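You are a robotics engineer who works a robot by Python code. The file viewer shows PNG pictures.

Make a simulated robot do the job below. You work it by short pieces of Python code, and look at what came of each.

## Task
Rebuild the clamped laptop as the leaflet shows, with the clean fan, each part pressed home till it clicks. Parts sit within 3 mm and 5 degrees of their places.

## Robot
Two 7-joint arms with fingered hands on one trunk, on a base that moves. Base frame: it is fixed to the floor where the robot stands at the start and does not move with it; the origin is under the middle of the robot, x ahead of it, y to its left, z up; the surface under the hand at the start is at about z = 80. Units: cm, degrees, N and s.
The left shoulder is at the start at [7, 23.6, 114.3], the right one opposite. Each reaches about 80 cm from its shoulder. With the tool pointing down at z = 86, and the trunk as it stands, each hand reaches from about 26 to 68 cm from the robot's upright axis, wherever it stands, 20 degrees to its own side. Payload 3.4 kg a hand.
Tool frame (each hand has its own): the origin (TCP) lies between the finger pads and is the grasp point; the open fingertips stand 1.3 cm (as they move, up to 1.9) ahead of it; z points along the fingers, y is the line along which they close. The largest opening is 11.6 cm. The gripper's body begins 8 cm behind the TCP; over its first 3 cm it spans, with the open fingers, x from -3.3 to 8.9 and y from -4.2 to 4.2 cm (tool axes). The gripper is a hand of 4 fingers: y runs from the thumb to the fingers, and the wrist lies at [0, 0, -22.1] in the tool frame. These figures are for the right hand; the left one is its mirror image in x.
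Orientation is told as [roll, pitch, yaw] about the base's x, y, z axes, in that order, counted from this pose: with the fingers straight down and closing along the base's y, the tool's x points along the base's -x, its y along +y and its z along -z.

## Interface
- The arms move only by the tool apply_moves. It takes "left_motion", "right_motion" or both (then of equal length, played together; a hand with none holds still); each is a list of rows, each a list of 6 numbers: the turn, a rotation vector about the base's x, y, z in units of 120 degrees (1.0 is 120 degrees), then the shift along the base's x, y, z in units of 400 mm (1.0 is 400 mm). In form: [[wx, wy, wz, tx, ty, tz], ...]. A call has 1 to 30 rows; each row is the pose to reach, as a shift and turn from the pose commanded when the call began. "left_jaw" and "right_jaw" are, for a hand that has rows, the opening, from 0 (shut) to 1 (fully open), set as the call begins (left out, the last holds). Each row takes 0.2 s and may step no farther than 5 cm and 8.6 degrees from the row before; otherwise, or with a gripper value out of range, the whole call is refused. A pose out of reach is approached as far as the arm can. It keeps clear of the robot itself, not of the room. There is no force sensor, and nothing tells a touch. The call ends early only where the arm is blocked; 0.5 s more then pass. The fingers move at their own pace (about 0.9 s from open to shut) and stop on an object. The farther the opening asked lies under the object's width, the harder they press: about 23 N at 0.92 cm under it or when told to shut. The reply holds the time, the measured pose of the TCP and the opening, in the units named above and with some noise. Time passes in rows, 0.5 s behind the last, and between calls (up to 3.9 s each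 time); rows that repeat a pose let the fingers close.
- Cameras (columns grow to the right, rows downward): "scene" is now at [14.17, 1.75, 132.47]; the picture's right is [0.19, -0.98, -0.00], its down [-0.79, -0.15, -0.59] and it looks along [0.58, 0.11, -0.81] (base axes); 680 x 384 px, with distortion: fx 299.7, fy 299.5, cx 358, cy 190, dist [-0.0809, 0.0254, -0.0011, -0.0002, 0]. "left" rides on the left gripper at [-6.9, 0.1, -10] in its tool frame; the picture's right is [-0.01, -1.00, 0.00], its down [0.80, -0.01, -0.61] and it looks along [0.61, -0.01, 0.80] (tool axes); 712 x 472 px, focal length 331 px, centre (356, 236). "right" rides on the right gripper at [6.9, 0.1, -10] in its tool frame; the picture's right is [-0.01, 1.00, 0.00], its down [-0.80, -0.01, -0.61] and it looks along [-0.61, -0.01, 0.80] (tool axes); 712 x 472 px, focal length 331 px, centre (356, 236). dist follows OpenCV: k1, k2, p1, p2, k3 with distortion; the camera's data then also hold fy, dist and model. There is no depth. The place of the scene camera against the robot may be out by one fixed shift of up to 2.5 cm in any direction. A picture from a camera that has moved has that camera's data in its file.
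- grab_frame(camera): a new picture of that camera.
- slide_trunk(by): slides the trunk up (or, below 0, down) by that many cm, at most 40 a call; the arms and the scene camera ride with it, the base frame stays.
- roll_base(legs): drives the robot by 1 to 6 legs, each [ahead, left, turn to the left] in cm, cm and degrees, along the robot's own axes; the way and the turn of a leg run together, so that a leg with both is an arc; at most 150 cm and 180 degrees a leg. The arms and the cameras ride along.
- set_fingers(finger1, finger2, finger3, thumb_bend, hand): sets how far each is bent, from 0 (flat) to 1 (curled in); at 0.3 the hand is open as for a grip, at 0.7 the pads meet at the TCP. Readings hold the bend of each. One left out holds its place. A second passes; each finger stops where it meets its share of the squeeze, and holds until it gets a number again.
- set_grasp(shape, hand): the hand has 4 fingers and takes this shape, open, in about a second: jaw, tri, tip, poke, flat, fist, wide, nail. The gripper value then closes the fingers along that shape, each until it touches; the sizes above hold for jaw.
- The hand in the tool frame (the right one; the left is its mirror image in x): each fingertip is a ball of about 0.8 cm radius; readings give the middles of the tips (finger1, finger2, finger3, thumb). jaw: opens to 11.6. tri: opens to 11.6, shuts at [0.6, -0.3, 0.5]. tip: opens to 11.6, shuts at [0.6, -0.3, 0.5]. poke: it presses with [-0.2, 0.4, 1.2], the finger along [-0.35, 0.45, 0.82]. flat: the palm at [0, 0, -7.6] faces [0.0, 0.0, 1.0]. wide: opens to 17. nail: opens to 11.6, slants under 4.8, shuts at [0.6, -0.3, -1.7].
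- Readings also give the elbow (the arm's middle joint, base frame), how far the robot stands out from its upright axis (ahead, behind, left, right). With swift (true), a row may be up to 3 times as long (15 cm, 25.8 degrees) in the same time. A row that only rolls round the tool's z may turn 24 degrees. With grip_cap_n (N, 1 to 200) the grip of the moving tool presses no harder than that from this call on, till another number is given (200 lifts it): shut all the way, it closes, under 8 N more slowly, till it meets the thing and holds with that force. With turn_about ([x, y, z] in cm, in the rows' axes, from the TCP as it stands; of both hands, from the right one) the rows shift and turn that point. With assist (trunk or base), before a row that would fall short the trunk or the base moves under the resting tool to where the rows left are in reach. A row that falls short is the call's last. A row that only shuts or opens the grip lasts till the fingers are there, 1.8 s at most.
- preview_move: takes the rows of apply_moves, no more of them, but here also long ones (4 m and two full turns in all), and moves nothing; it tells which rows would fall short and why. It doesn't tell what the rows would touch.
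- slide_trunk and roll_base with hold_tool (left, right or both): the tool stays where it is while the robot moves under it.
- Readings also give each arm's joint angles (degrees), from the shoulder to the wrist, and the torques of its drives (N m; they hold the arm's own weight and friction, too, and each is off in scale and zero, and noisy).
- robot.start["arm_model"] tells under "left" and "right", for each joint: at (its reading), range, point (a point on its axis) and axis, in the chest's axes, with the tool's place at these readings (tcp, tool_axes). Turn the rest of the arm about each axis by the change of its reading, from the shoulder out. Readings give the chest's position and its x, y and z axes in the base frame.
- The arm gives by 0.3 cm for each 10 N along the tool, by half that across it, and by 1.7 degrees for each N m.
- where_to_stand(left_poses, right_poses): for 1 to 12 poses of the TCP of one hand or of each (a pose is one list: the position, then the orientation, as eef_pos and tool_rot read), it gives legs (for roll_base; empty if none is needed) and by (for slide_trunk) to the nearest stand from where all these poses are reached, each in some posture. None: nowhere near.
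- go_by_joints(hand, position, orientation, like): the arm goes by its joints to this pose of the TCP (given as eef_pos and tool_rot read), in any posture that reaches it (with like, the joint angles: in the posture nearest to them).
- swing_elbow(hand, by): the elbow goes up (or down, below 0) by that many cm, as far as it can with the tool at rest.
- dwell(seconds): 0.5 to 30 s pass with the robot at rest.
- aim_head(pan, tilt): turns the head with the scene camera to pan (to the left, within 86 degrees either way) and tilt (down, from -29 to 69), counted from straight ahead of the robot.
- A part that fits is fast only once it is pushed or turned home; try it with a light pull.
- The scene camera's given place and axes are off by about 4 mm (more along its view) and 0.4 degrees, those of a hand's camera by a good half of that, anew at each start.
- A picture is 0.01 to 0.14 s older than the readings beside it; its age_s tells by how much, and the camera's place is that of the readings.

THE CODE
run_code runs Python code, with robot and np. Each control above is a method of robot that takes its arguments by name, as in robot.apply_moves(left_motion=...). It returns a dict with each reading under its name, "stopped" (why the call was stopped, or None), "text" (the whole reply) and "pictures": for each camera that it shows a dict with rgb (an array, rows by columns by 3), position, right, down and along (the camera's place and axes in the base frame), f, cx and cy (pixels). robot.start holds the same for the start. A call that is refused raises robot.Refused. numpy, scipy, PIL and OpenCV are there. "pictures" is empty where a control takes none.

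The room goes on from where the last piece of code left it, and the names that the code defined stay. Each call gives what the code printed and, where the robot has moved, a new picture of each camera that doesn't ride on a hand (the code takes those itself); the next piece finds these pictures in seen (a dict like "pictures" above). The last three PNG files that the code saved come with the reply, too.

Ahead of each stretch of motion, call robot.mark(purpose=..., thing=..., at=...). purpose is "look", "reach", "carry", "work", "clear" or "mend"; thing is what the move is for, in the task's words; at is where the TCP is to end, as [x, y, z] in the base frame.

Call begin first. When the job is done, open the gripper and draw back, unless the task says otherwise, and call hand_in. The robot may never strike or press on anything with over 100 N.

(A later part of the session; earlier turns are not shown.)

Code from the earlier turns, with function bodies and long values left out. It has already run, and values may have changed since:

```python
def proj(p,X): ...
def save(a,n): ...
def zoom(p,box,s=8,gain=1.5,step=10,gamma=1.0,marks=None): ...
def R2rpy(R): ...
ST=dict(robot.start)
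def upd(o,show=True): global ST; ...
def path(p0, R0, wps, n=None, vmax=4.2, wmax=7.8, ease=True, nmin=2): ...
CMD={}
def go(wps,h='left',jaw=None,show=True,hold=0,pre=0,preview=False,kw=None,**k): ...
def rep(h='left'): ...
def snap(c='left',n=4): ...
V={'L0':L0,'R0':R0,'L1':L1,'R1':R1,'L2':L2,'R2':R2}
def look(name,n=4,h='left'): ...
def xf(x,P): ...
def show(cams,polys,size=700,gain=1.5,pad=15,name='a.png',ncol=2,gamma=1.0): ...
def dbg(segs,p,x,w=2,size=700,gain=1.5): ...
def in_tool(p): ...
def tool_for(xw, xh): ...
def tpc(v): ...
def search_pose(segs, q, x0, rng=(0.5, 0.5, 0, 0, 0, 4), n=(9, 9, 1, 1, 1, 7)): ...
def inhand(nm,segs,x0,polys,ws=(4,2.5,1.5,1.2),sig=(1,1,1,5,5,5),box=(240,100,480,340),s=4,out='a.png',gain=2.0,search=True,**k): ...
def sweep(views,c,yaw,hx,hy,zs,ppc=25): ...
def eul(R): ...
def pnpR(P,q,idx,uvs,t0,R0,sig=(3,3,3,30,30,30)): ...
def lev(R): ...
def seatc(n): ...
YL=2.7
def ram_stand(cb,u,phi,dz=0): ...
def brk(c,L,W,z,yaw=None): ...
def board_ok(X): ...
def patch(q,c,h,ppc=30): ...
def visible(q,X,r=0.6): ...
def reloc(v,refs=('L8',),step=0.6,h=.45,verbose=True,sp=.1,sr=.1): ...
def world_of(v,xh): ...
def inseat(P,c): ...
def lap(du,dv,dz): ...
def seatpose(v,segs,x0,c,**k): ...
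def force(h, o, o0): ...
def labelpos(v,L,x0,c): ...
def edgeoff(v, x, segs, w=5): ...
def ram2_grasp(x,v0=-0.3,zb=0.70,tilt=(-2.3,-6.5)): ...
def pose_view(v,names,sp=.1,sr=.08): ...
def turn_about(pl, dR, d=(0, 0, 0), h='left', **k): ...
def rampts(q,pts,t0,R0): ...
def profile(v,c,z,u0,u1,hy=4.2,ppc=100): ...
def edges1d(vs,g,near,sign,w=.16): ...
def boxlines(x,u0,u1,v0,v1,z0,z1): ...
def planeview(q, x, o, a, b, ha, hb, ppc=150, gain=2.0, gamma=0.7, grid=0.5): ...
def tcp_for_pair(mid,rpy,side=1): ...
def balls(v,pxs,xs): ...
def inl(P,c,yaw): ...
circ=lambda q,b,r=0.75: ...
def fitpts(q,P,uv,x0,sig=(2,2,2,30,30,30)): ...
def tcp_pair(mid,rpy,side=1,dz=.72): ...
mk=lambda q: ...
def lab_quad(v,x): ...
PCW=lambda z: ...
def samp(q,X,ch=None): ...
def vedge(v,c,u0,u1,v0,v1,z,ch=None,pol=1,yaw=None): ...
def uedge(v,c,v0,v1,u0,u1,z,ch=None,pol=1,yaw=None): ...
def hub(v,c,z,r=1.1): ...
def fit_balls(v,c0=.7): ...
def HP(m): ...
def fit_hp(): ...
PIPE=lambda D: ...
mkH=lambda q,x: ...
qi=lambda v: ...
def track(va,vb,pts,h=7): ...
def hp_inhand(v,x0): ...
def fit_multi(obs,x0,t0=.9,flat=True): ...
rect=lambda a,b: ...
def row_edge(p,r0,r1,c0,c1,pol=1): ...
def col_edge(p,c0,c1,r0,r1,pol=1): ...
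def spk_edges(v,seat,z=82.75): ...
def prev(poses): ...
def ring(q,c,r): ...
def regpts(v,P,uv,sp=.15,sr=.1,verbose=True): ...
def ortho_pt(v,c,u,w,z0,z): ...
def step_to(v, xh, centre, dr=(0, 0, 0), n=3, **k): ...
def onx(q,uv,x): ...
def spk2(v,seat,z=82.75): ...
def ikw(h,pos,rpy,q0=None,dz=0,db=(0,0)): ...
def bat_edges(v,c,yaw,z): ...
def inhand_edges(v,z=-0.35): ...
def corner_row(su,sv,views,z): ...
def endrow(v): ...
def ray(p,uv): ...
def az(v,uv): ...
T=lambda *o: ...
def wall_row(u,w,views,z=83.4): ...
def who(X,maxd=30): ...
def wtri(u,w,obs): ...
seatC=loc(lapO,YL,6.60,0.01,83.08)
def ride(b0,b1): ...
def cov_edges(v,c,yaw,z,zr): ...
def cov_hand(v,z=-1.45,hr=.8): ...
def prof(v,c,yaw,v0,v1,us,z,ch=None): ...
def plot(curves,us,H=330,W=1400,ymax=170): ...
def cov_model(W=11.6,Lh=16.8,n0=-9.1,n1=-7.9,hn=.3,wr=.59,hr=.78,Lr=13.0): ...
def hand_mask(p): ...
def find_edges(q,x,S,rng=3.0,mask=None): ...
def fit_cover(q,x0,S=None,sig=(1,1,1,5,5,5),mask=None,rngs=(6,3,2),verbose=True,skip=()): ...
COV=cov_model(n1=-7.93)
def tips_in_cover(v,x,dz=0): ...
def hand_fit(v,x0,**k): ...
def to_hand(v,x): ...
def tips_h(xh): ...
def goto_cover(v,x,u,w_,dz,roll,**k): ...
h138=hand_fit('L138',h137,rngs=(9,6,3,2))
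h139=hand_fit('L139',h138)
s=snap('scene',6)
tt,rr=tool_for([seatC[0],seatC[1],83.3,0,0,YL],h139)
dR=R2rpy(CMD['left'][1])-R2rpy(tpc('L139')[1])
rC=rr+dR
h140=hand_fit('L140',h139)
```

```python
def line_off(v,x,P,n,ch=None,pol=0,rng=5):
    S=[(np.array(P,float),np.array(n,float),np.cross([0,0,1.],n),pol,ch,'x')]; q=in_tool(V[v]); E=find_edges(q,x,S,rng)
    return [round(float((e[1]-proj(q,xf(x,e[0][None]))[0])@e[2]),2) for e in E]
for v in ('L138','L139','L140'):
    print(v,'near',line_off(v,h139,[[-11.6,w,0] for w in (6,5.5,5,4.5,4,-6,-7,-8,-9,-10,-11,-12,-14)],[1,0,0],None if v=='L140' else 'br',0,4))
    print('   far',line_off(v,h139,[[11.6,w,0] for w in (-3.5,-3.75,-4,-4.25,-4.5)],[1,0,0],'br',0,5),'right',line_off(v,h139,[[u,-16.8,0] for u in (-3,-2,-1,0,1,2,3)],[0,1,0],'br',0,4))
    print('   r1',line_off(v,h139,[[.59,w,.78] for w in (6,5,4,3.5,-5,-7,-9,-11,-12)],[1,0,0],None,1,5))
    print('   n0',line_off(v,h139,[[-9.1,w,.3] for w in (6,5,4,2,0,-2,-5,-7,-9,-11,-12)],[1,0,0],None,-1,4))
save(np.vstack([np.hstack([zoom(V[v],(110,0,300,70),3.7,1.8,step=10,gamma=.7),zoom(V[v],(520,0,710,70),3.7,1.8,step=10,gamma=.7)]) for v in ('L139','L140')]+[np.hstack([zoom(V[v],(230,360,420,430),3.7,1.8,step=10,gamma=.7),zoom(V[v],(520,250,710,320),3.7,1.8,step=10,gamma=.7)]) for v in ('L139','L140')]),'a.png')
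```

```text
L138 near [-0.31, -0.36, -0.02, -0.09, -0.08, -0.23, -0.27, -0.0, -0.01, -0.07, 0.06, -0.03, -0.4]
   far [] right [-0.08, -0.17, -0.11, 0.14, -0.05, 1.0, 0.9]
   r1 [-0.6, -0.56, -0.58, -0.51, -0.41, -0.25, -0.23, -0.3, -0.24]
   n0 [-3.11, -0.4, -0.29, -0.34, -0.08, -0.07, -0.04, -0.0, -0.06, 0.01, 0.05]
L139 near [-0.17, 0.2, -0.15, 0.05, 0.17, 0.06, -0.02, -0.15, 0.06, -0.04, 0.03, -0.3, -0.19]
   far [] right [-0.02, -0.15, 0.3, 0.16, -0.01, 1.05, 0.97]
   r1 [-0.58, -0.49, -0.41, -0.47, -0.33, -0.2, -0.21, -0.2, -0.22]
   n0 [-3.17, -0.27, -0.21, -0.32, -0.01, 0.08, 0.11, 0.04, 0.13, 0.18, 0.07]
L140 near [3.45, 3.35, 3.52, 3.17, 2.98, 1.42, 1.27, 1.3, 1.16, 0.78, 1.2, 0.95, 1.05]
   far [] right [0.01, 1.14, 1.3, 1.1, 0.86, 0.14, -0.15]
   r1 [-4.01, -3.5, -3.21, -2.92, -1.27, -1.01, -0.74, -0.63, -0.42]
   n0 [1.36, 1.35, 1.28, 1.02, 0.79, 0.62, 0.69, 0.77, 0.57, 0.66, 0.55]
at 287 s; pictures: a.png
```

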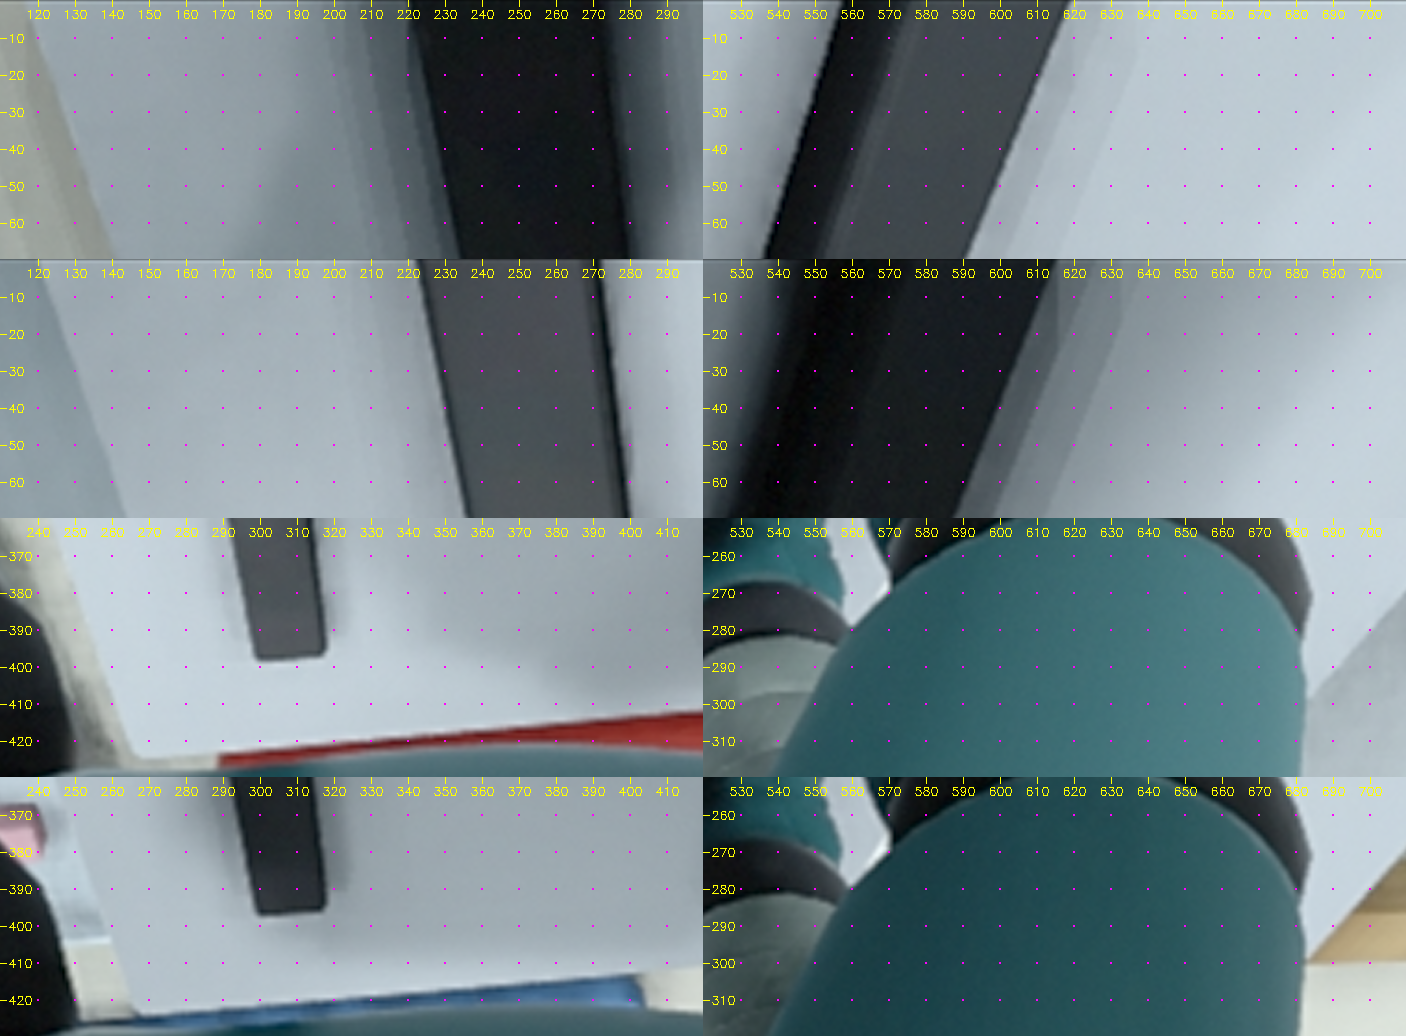

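```python
save(np.vstack([np.hstack([zoom(V[v],(130,135,200,205),6.7,2.2,step=10,gamma=.65) for v in ('L137','L139','L140')]),np.hstack([zoom(V[v],(160,222,230,292),6.7,2.2,step=10,gamma=.65) for v in ('L137','L139','L140')]),np.hstack([zoom(V[v],(530,135,600,205),6.7,3,step=10,gamma=.55) for v in ('L137','L139','L140')])]),'a.png')
q=in_tool(V['L140'])
for uv in ((152,197),(581,202)): print(uv,onx(q,uv,1.9).round(2))
print(proj(q,np.array([[1.93,6.62,-.37],[1.86,-6.74,-.3]])).round(1))
```

```text
(152, 197) [1.9  6.12 1.49]
(581, 202) [ 1.9  -6.36  1.59]
[[164.  167.7]
 [561.4 173.8]]
at 287 s; pictures: a.png
```

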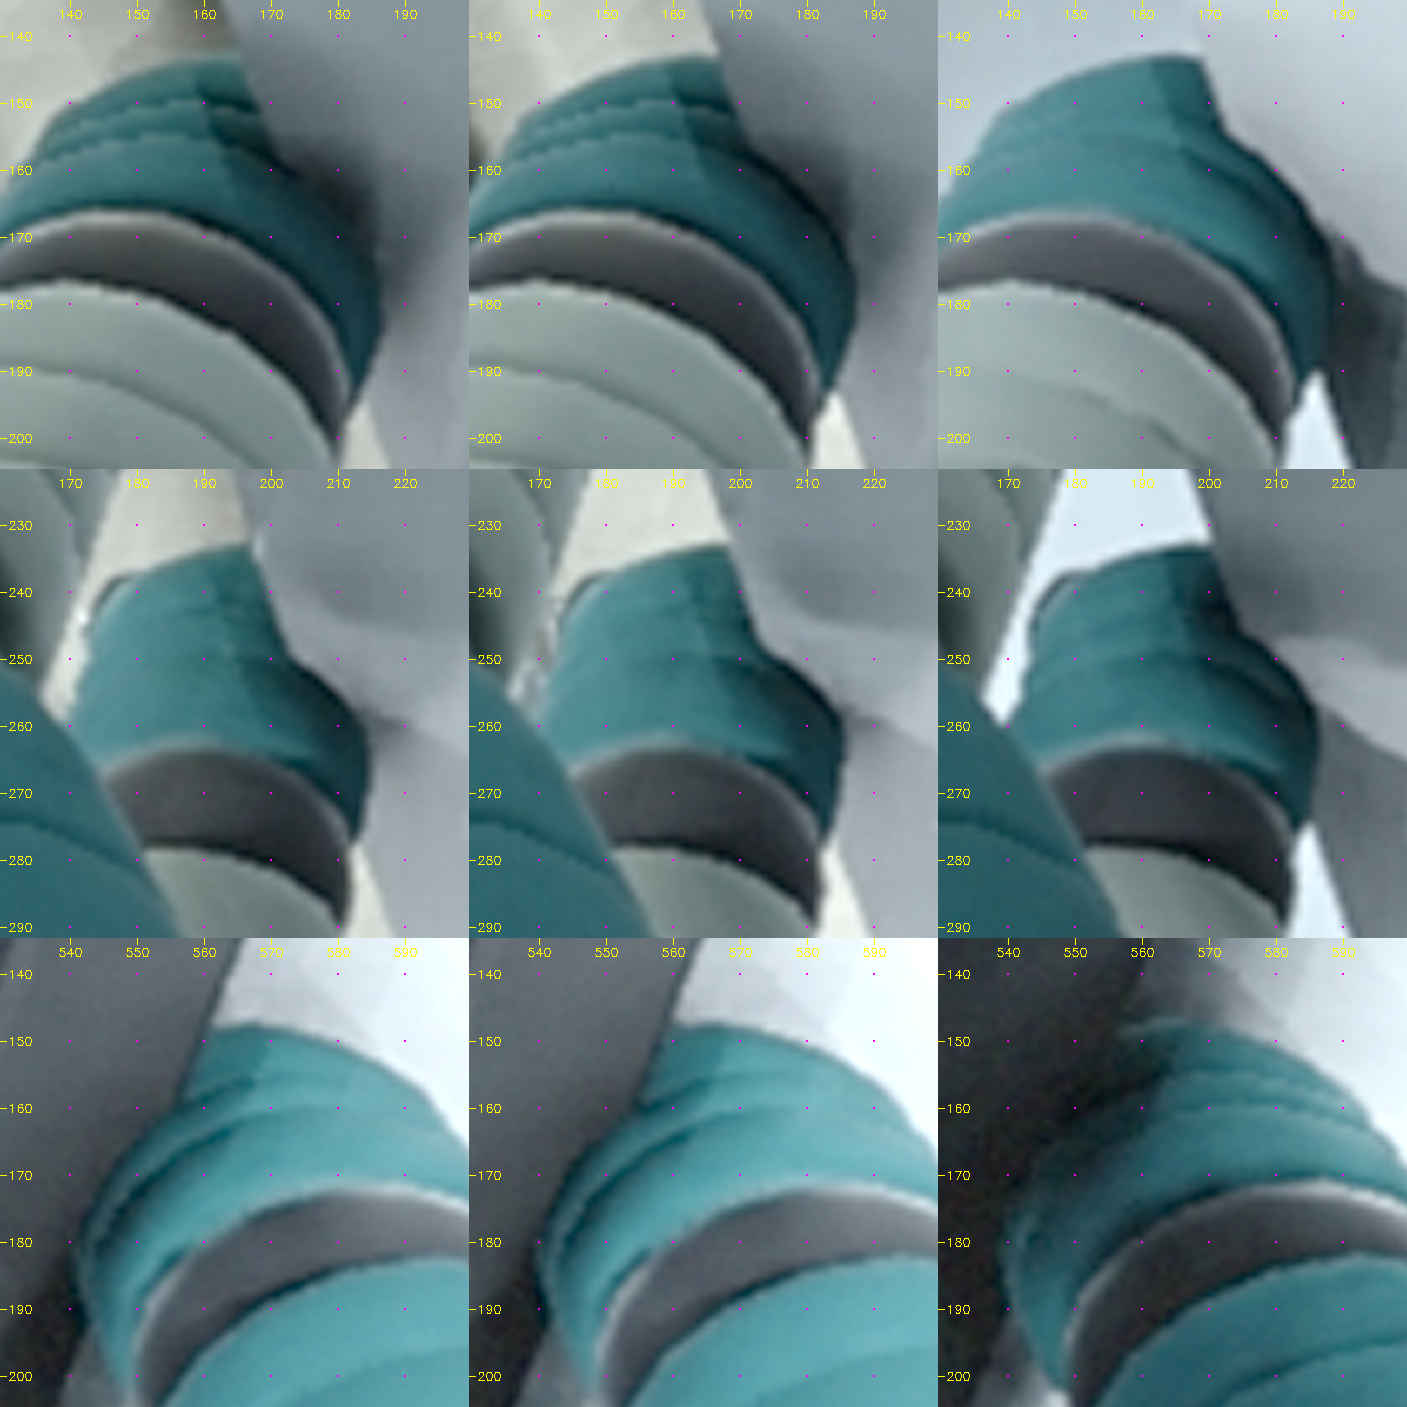

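```python
import inspect
print(ST['text'])
print([(c[-1],len(c[0])) for c in COV])
save('a.png',V['L140']['rgb']) if False else None
from PIL import Image
Image.fromarray(V['L140']['rgb'].astype('uint8')).resize((1424,944),Image.LANCZOS).save('a.png')
print(V['L140'].keys())
```

```text
t: 287.4
left_eef_pos: [52.27, 2.01, 86.77]
left_tool_rot: [-5.0, 0.6, 92.8]
left_width: 11.08
left_shape: wide
left_bend: [0.3, 0.3, 0.29, 0.32]
left_fingertips: [[-1.93, 6.62, 0.37], [1.96, 6.54, 0.41], [1.92, -6.7, 0.28], [-1.86, -6.74, 0.3]]
left_joint angles: [81.6, 37.9, -110.0, 129.3, -117.0, 75.4, 99.5]
left_joint torques: [8.03, 1.04, 6.2, 3.12, 0.02, -0.12, -0.29]
left_elbow: [50.28, 31.32, 117.68]
right_eef_pos: [53.16, -41.13, 101.87]
right_tool_rot: [0.1, 0.1, 87.8]
right_width: 11.59
right_shape: jaw
right_bend: [0.3, 0.3, 0.3, 0.3]
right_fingertips: [[1.91, 6.66, 0.51], [-1.9, 6.61, 0.46], [-1.98, -6.53, 0.45], [1.95, -6.61, 0.54]]
right_joint angles: [84.4, 95.2, -79.8, 134.4, -86.4, 93.0, 41.5]
right_joint torques: [3.36, 2.04, 5.34, 0.0, -0.04, 0.01, -0.03]
right_elbow: [27.59, -58.33, 122.45]
left joints allow a turn about the tool's z of: [290.0, -80.0]
trunk travel left (down, up): [-72.5, 21.5]
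robot x, y, heading: [20.27, -7.02, 0.2]
stands out: [40.5, 26.3, 45.0, 57.7]
chest position: [20.65, -6.99, 122.07]
chest axes: [[1.0, 0.0002, -0.0021], [-0.0002, 1.0, 0.0009], [0.0021, -0.0009, 1.0]]
head pan, tilt: [41.9, 42.1]
[('near', 48), ('far', 48), ('n0', 41), ('n1', 41), ('r0', 41), ('r1', 41), ('right', 44), ('nend', 5), ('rend', 5)]
dict_keys(['position', 'right', 'down', 'along', 'f', 'cx', 'cy', 'age_s', 'rgb', 'name', 'tcp', 'R', 'tips', 'st'])
at 287 s; pictures: a.png
```

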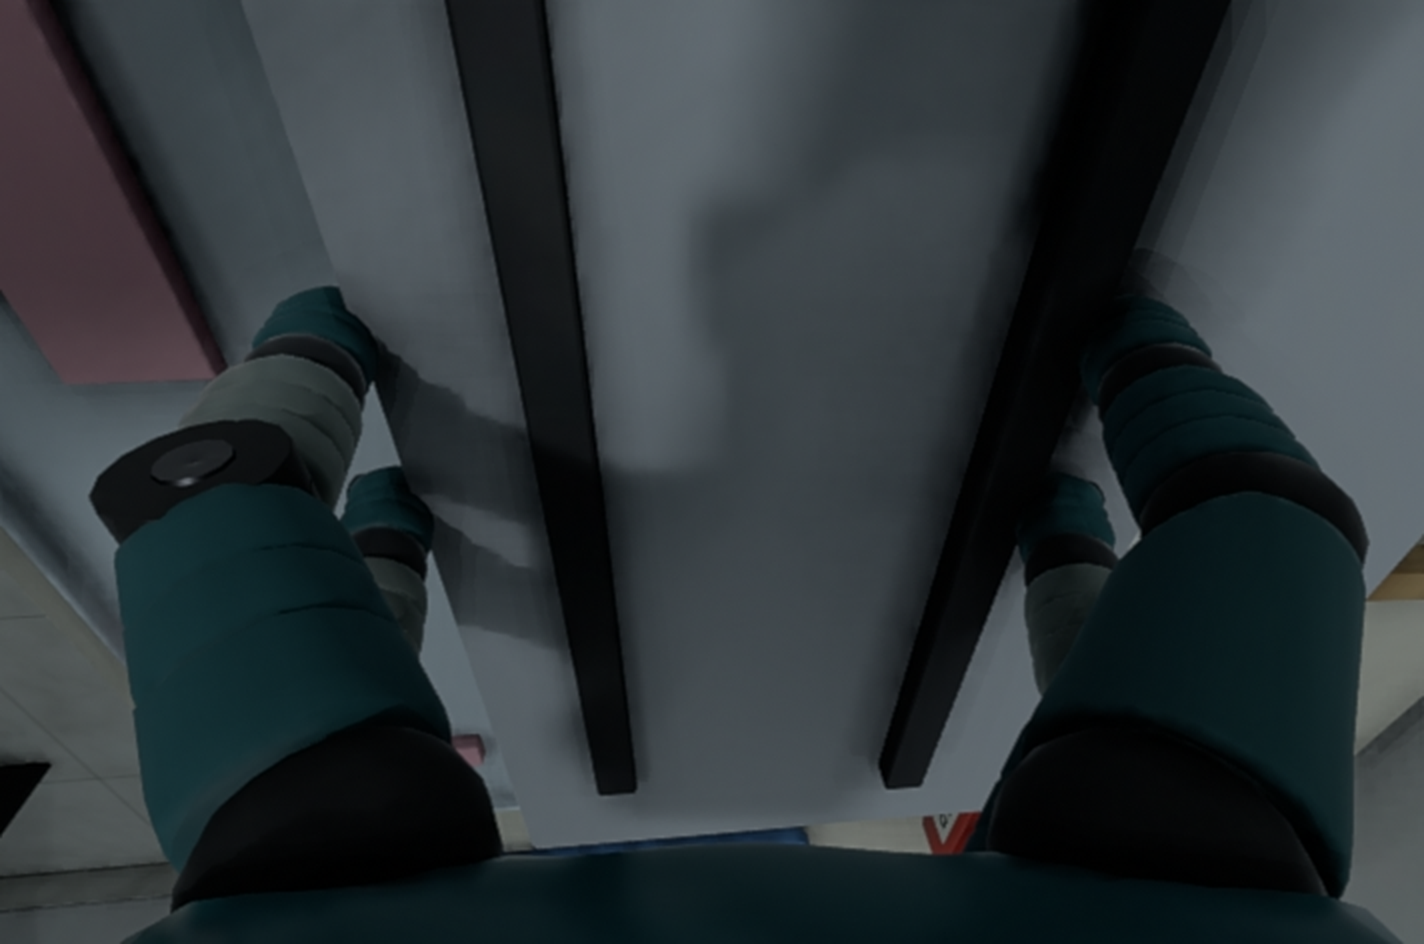

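```python
look('L141')
print(V['L140']['st']['t'] if 't' in V['L140']['st'] else None, V['L141']['st'].get('t'))
print(h140)
r=hand_fit('L141',h140)
print(r)
a=V['L141']['rgb'].astype(float); b=V['L140']['rgb'].astype(float)
d=np.clip(128+3*(a-b),0,255).astype('uint8')
Image.fromarray(d).resize((1424,944)).save('a.png')
S=snap('scene'); Image.fromarray(S['rgb'].astype('uint8')).resize((1360,768),Image.LANCZOS).save('b.png')
```

```text
L141 cam-derived tcp [52.25  1.93 86.76] [-4.93  0.6  92.73] cmd [52.5  2.  86.6] [-4.97  0.31 92.92]
287.4 287.4
[  0.34692094  -5.57966396  -1.01838865   0.21347677   4.87831326 -89.94886419]
[  0.346  -5.58   -1.019   0.216   4.887 -89.947] {'near': (2, -0.11), 'far': (3, 0.1), 'n0': (38, -0.14), 'n1': (38, 0.29), 'r0': (32, -0.27), 'r1': (28, 0.19), 'right': (11, -0.54), 'nend': (5, 0.05), 'rend': (5, 0.55)}
[  0.34612435  -5.57953464  -1.01918731   0.21570449   4.88651404 -89.94730535]
at 287 s; pictures: a.png, b.png
```

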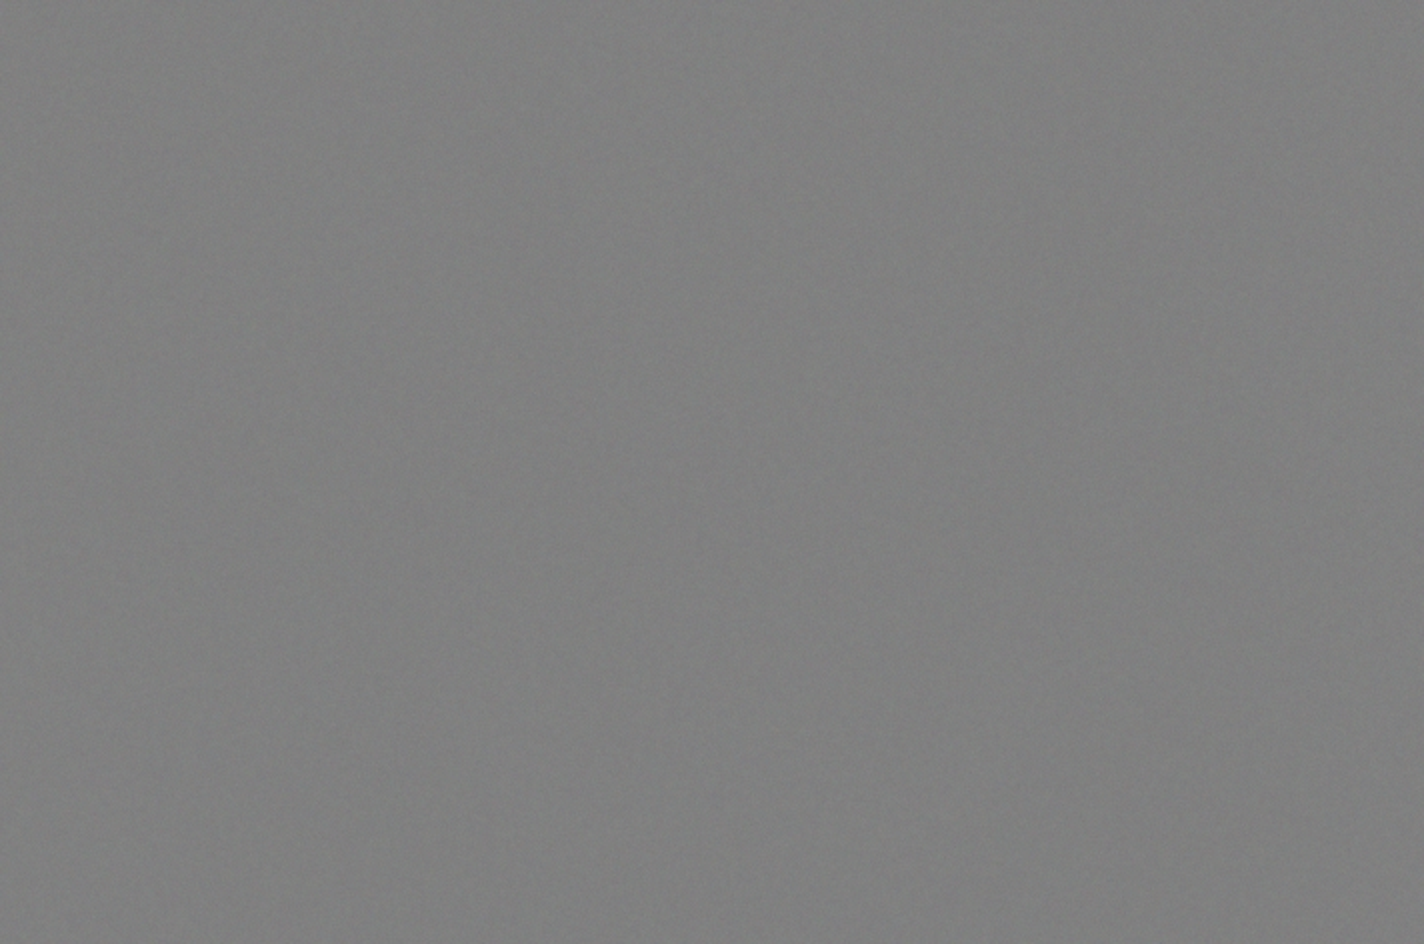

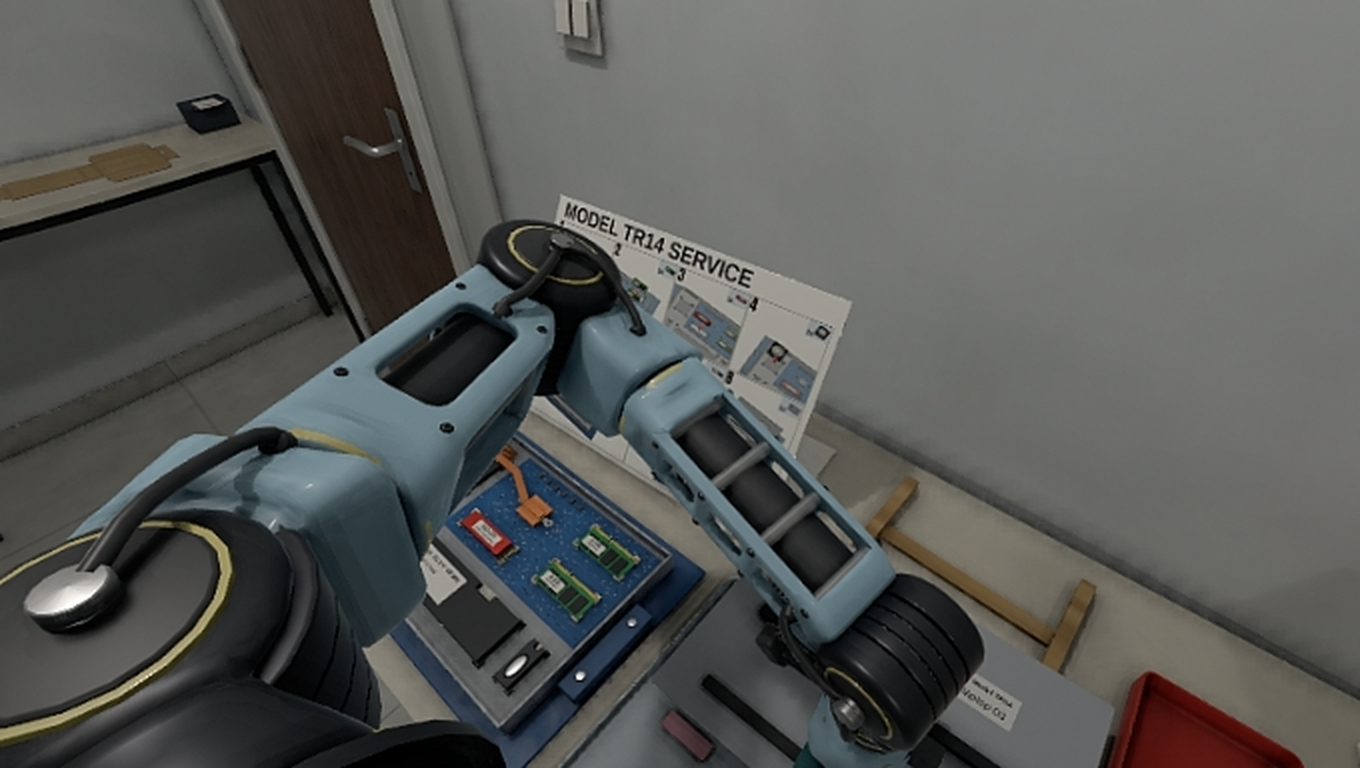

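```python
b0=np.array(ST['robot x, y, heading']) if 'robot x, y, heading' in ST else None
print([k for k in ST.keys()])
print(b0, CMD)
import dis
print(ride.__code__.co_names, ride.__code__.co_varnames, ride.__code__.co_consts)
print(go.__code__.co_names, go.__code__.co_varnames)
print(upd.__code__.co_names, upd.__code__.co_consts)
```

```text
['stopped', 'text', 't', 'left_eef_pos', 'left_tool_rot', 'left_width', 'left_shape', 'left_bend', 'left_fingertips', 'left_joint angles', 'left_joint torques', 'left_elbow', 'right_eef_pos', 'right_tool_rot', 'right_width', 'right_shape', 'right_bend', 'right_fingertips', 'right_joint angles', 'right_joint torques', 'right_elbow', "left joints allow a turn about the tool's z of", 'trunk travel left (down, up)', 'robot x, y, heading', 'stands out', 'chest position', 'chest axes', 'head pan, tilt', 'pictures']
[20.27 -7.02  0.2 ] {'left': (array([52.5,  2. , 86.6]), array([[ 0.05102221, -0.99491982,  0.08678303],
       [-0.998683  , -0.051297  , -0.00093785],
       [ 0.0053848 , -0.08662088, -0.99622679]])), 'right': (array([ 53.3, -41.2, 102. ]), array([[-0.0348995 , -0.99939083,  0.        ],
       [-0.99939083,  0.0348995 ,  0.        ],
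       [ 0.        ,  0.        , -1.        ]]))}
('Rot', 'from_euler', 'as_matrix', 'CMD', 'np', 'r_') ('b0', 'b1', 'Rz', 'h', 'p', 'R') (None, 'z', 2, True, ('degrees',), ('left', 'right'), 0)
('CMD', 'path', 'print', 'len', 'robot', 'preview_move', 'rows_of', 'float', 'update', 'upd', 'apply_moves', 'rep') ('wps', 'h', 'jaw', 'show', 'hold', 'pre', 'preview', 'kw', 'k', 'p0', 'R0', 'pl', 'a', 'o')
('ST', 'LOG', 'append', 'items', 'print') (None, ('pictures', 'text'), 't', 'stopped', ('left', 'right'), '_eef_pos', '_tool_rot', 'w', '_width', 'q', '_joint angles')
at 287 s; pictures: none, as the robot has not moved
```

```python
robot.mark(purpose="carry",thing="cover",at=[42.3,2.0,86.7])
b0=np.array(ST['robot x, y, heading'])
o=robot.roll_base(legs=[[-10,0,0]]); upd(o)
b1=np.array(ST['robot x, y, heading']); print(b0,b1)
ride(b0,b1); print(CMD['left'][0])
look('L142')
h142=hand_fit('L142',h140)
print(ST['left_fingertips'],ST['left_width'])
a=V['L142']['rgb'].astype(float); b=V['L140']['rgb'].astype(float)
Image.fromarray(np.clip(a*1.5,0,255).astype('uint8')).resize((1424,944),Image.LANCZOS).save('a.png')
```

```text
t 289.5 stopped None
left [42.21, 1.94, 86.77] [-5.0, 0.5, 92.7] w 11.08 q [81.6, 37.9, -110.0, 129.2, -117.0, 75.4, 99.5]
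right [43.07, -41.18, 102.02] [0.0, 0.1, 87.7] w 11.59 q [84.4, 95.2, -79.8, 134.4, -86.4, 93.0, 41.5]
[20.27 -7.02  0.2 ] [10.13 -6.66 -0.1 ]
[42.40678659  2.19112124 86.6       ]
L142 cam-derived tcp [42.18  1.9  86.8 ] [-5.07  0.55 92.49] cmd [42.41  2.19 86.6 ] [-4.97  0.31 92.62]
[  0.326  -5.585  -1.024   0.118   4.82  -89.966] {'near': (2, -0.13), 'far': (3, 0.34), 'n0': (38, -0.18), 'n1': (38, 0.34), 'r0': (33, -0.41), 'r1': (29, 0.22), 'nend': (5, -0.23), 'rend': (5, 0.21)}
[[-1.93, 6.62, 0.37], [1.96, 6.54, 0.41], [1.9, -6.88, 0.29], [-1.86, -6.74, 0.3]] 11.08
at 290 s; pictures: scene, a.png
```

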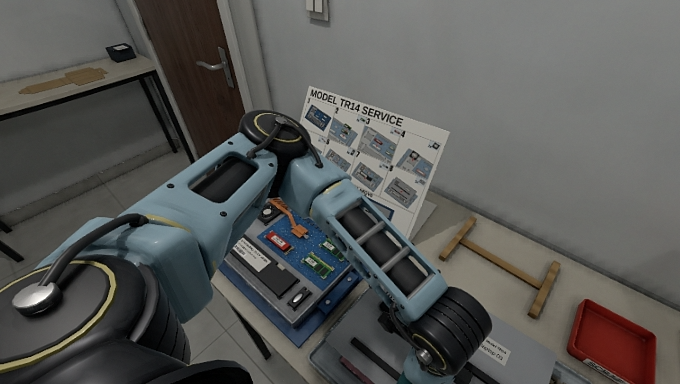

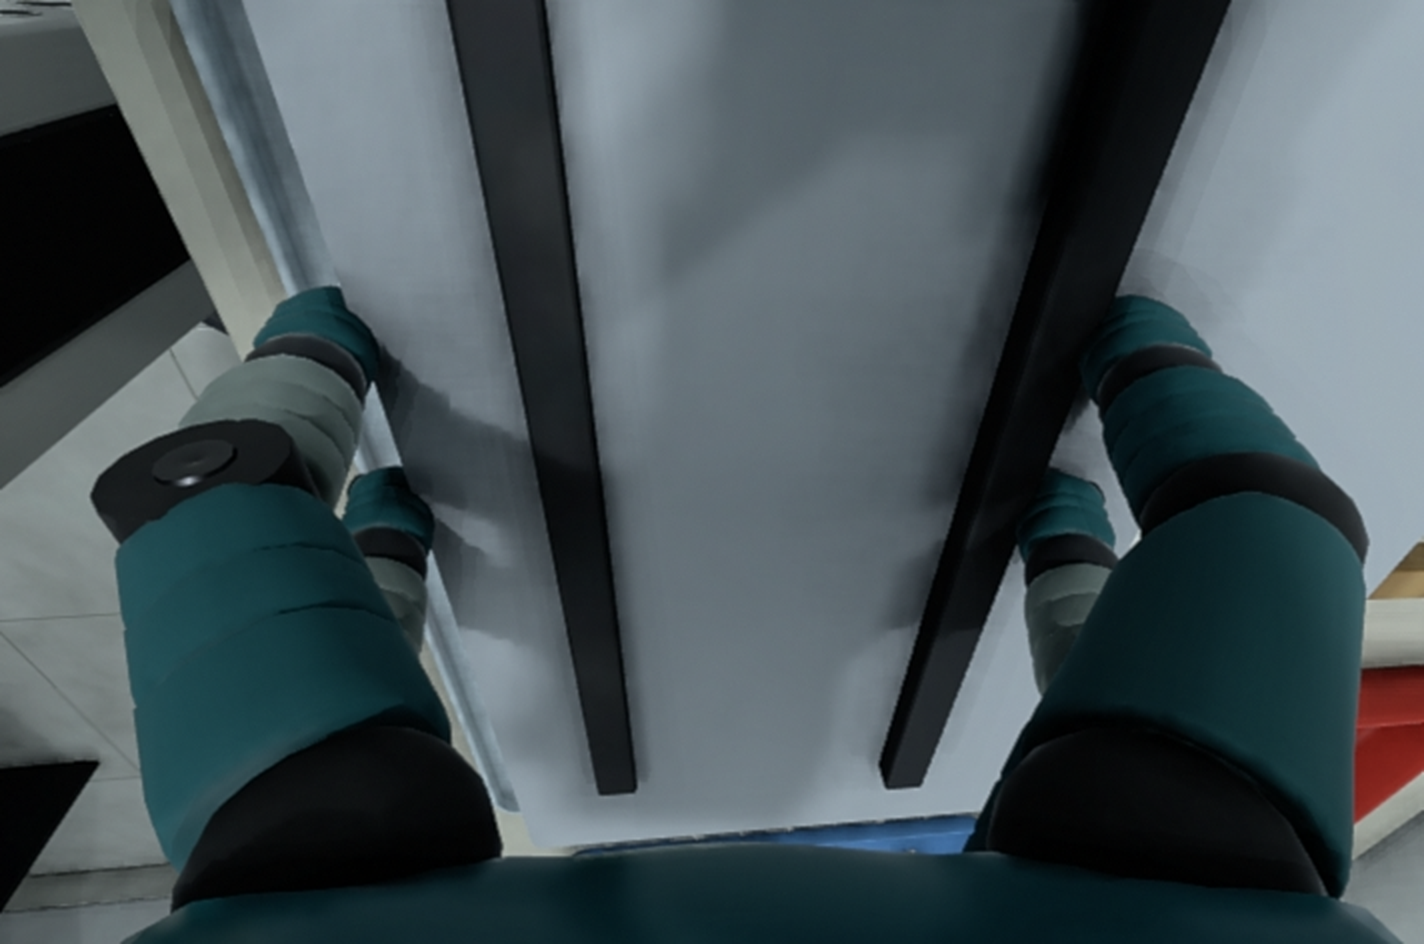

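```python
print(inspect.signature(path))
from scipy.spatial.transform import Rotation as Rot
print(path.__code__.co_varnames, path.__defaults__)
xw=np.array([seatC[0],seatC[1],83.3,0,0,YL]); print(seatC)
try:
    T=tool_for(xw,h142); print(T)
except Exception as e: print('err',e)
print(world_of('L142',h142))
```

```text
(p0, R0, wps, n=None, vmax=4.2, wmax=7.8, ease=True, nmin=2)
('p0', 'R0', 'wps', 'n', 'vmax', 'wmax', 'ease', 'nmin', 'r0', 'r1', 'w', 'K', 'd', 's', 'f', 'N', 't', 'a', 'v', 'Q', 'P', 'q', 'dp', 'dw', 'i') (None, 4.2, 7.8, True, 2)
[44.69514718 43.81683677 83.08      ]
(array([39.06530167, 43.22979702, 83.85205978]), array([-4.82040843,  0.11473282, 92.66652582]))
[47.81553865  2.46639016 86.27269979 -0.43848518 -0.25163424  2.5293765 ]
at 290 s; pictures: none, as the robot has not moved
```

```python
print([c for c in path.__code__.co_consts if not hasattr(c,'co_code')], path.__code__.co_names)
wp=[([41.6,43.2,86.0],[-4.85,0.15,92.75])]
try:
    r=go(wp,'left',n=18,preview=True)
    print(r['text'] if isinstance(r,dict) else r)
except Exception as e:
    print('err',repr(e))
```

```text
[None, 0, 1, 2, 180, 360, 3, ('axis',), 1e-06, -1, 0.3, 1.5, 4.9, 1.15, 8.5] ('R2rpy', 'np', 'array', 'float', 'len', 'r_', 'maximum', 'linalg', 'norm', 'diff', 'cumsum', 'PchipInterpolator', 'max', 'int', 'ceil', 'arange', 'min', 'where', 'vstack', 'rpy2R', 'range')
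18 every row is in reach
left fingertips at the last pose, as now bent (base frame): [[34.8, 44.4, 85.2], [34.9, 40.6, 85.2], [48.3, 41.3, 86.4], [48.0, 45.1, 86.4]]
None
at 290 s; pictures: scene
```

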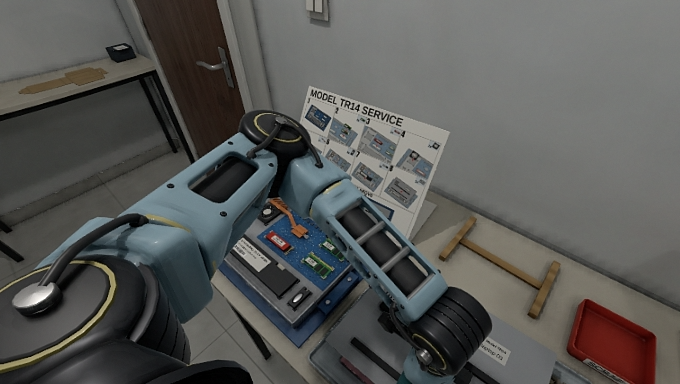

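```python
robot.mark(purpose="carry",thing="cover",at=[41.6,43.2,86.0])
go(wp,'left',n=18)
look('L143')
h143=hand_fit('L143',h142)
print(ST['left_fingertips'],ST['left_width'])
a=V['L143']['rgb'].astype(float)
Image.fromarray(np.clip(a*1.3,0,255).astype('uint8')).resize((1424,944),Image.LANCZOS).save('a.png')
V['S143']=snap('scene'); Image.fromarray(V['S143']['rgb'].astype('uint8')).resize((1360,768),Image.LANCZOS).save('b.png')
```

```text
t 294.3 stop None | pos [41.35, 42.82, 86.22] [-4.9, 0.6, 92.7] err [-0.25 -0.38  0.22] w 11.08 
   q [86.8, 107.6, -112.5, 112.8, -99.8, 61.1, 9.8] tau [1.14, 1.66, 7.16, 2.28, 0.01, -0.31, -0.17] 
   bend [0.3, 0.3, 0.29, 0.32] tips [[-1.93, 6.62, 0.37], [1.96, 6.54, 0.41], [1.9, -6.88, 0.29], [-1.86, -6.74, 0.3]]
L143 cam-derived tcp [41.38 42.8  86.14] [-4.93  0.64 92.67] cmd [41.6 43.2 86. ] [-4.85  0.15 92.75]
[  0.333  -5.611  -1.072  -0.36    4.743 -89.998] {'near': (7, -0.35), 'far': (3, 0.42), 'n0': (38, -0.15), 'n1': (38, 0.33), 'r0': (38, -0.5), 'r1': (29, 0.22), 'right': (3, -0.57), 'nend': (5, -0.12), 'rend': (5, 0.47)}
[[-1.93, 6.62, 0.37], [1.96, 6.54, 0.41], [1.9, -6.88, 0.29], [-1.86, -6.74, 0.3]] 11.08
at 294 s; pictures: scene, a.png, b.png
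```

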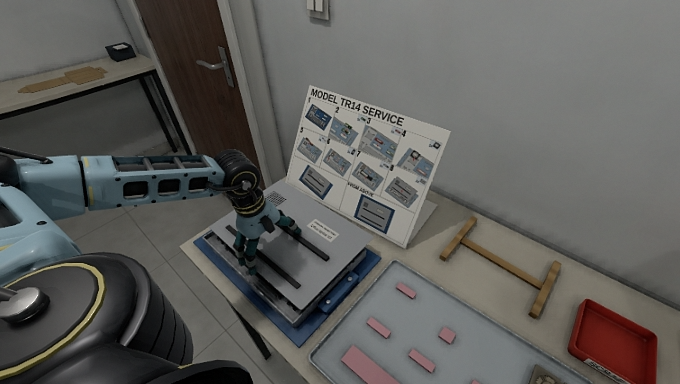

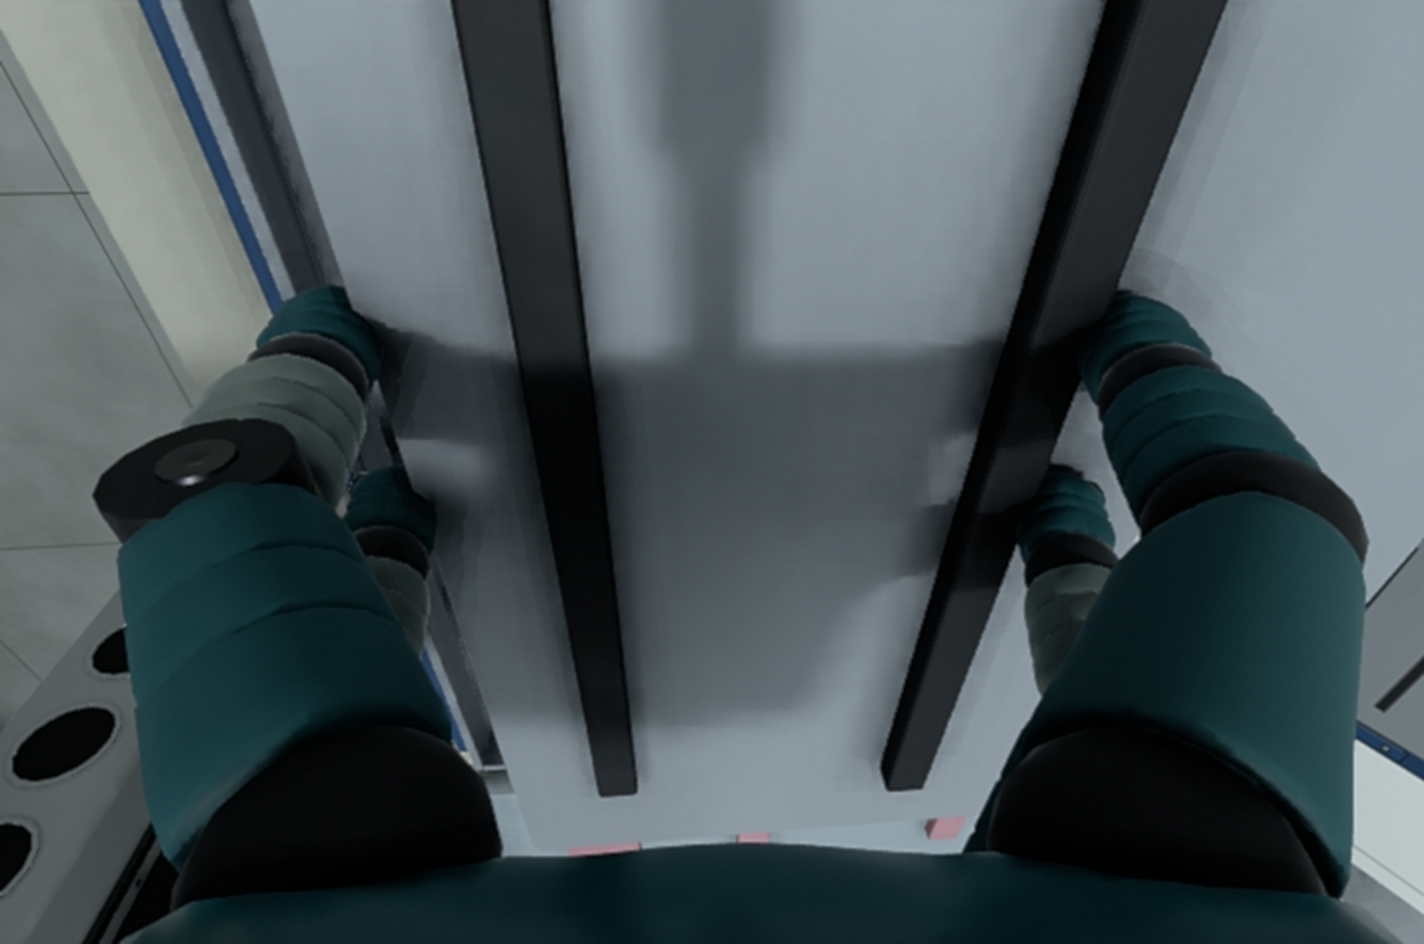

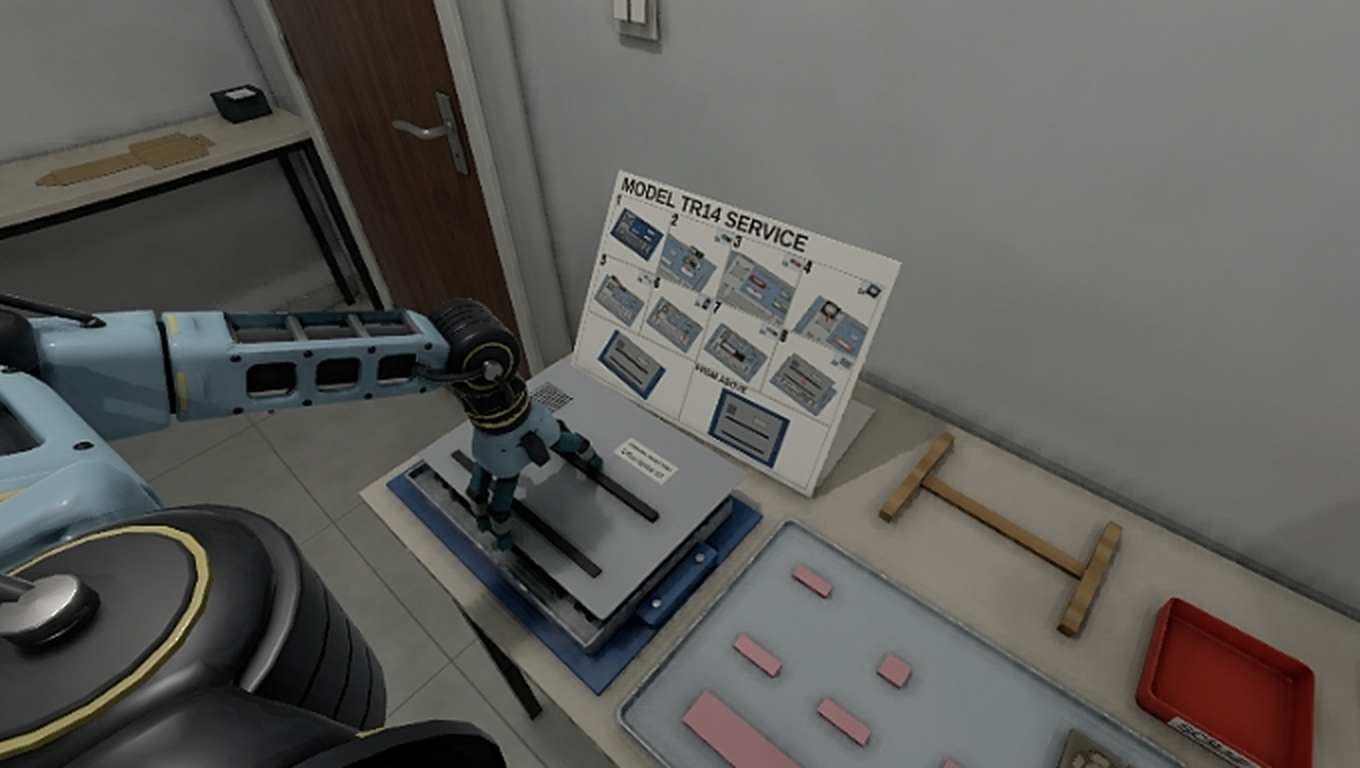

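```python
xw143=world_of('L143',h143); print(xw143)
p=V['L143']
print({k:p[k] for k in ('position','f','cx','cy')})
def seat(u,v,z): 
    c,s=np.cos(np.radians(YL)),np.sin(np.radians(YL))
    return np.array([seatC[0]+c*u-s*v,seatC[1]+s*u+c*v,z])
M=[]
for v_ in np.arange(-16.8,8,1.5):
    M+= [proj(p,seat(-11.62,v_,83.08)),proj(p,seat(-11.32,v_,83.08))]
M=np.array(M); print(M.round(1)[:6])
z=zoom(p,(50,0,200,170),s=7,gain=1.4,marks=M)
print(type(z)); save(z,'a.png')
M2=[proj(p,seat(u_,v_,83.08)) for u_ in (-11.62,-11.32,-10.8,-10.3) for v_ in (-16.8,-16.5)]+list(M)
save(zoom(p,(200,310,290,430),s=10,gain=1.6,marks=np.array(M2)),'b.png')
s=V['S143']; print({k:s[k] for k in s if k!='rgb'})
```

```text
[47.0404289  43.3881584  85.55225948 -1.00191124 -0.19108115  2.66990013]
{'position': array([40.14, 49.76, 96.06]), 'f': 331.4, 'cx': 356.0, 'cy': 236.0}
[[235.3 381.7]
 [239.6 381.4]
 [230.6 370.4]
 [235.1 370.1]
 [225.6 358.2]
 [230.2 357.9]]
<class 'numpy.ndarray'>
{'position': array([ 23.13,   0.03, 141.93]), 'right': array([ 0.6667, -0.7453, -0.0004]), 'down': array([-0.5002, -0.447 , -0.7416]), 'along': array([ 0.5526,  0.4946, -0.6709]), 'f': 299.7, 'cx': 358.0, 'cy': 190.0, 'fy': 299.5, 'dist': array([-0.0809,  0.0254, -0.0011, -0.0002,  0.    ]), 'model': 'radial', 'age_s': 0.042, 'name': 'scene', 'st': {'stopped': None, 't': 294.3, 'left_eef_pos': [41.35, 42.82, 86.22], 'left_tool_rot': [-4.9, 0.6, 92.7], 'left_width': 11.08, 'left_shape': 'wide', 'left_bend': [0.3, 0.3, 0.29, 0.32], 'left_fingertips': [[-1.93, 6.62, 0.37], [1.96, 6.54, 0.41], [1.9, -6.88, 0.29], [-1.86, -6.74, 0.3]], 'left_joint angles': [86.8, 107.6, -112.5, 112.8, -99.8, 61.1, 9.8], 'left_joint torques': [1.14, 1.66, 7.16, 2.28, 0.01, -0.31, -0.17], 'left_elbow': [11.64, 43.43, 121.01], 'right_eef_pos':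 [42.99, -41.03, 102.09], 'right_tool_rot': [0.1, 0.2, 87.7], 'right_width': 11.59, 'right_shape': 'jaw', 'right_bend': [0.3, 0.3, 0.3, 0.3], 'right_fingertips': [[1.91, 6.66, 0.51], [-1.9, 6.61, 0.46], [-1.98, -6.53, 0.45], [1.95, -6.61, 0.54]], 'right_joint angles': [84.5, 94.9, -79.6, 134.1, -86.2, 93.3, 41.5], 'right_joint torques': [3.17, 1.26, 5.38, -0.19, -0.04, 0.02, -0.03], 'right_elbow': [17.62, -57.87, 122.17], "left joints allow a turn about the tool's z of": [180.0, -160.0], 'trunk travel left (down, up)': [-72.7, 21.3], 'robot x, y, heading': [10.13, -6.66, -0.1], 'stands out': [40.5, 26.3, 59.5, 57.6], 'chest position': [10.42, -6.98, 121.79], 'chest axes': [[1.0, -0.0017, -0.0013], [0.0017, 1.0, -0.0006], [0.0013, 0.0006, 1.0]], 'head pan, tilt': [41.9, 42.1]}}
at 294 s; pictures: a.png, b.png
```

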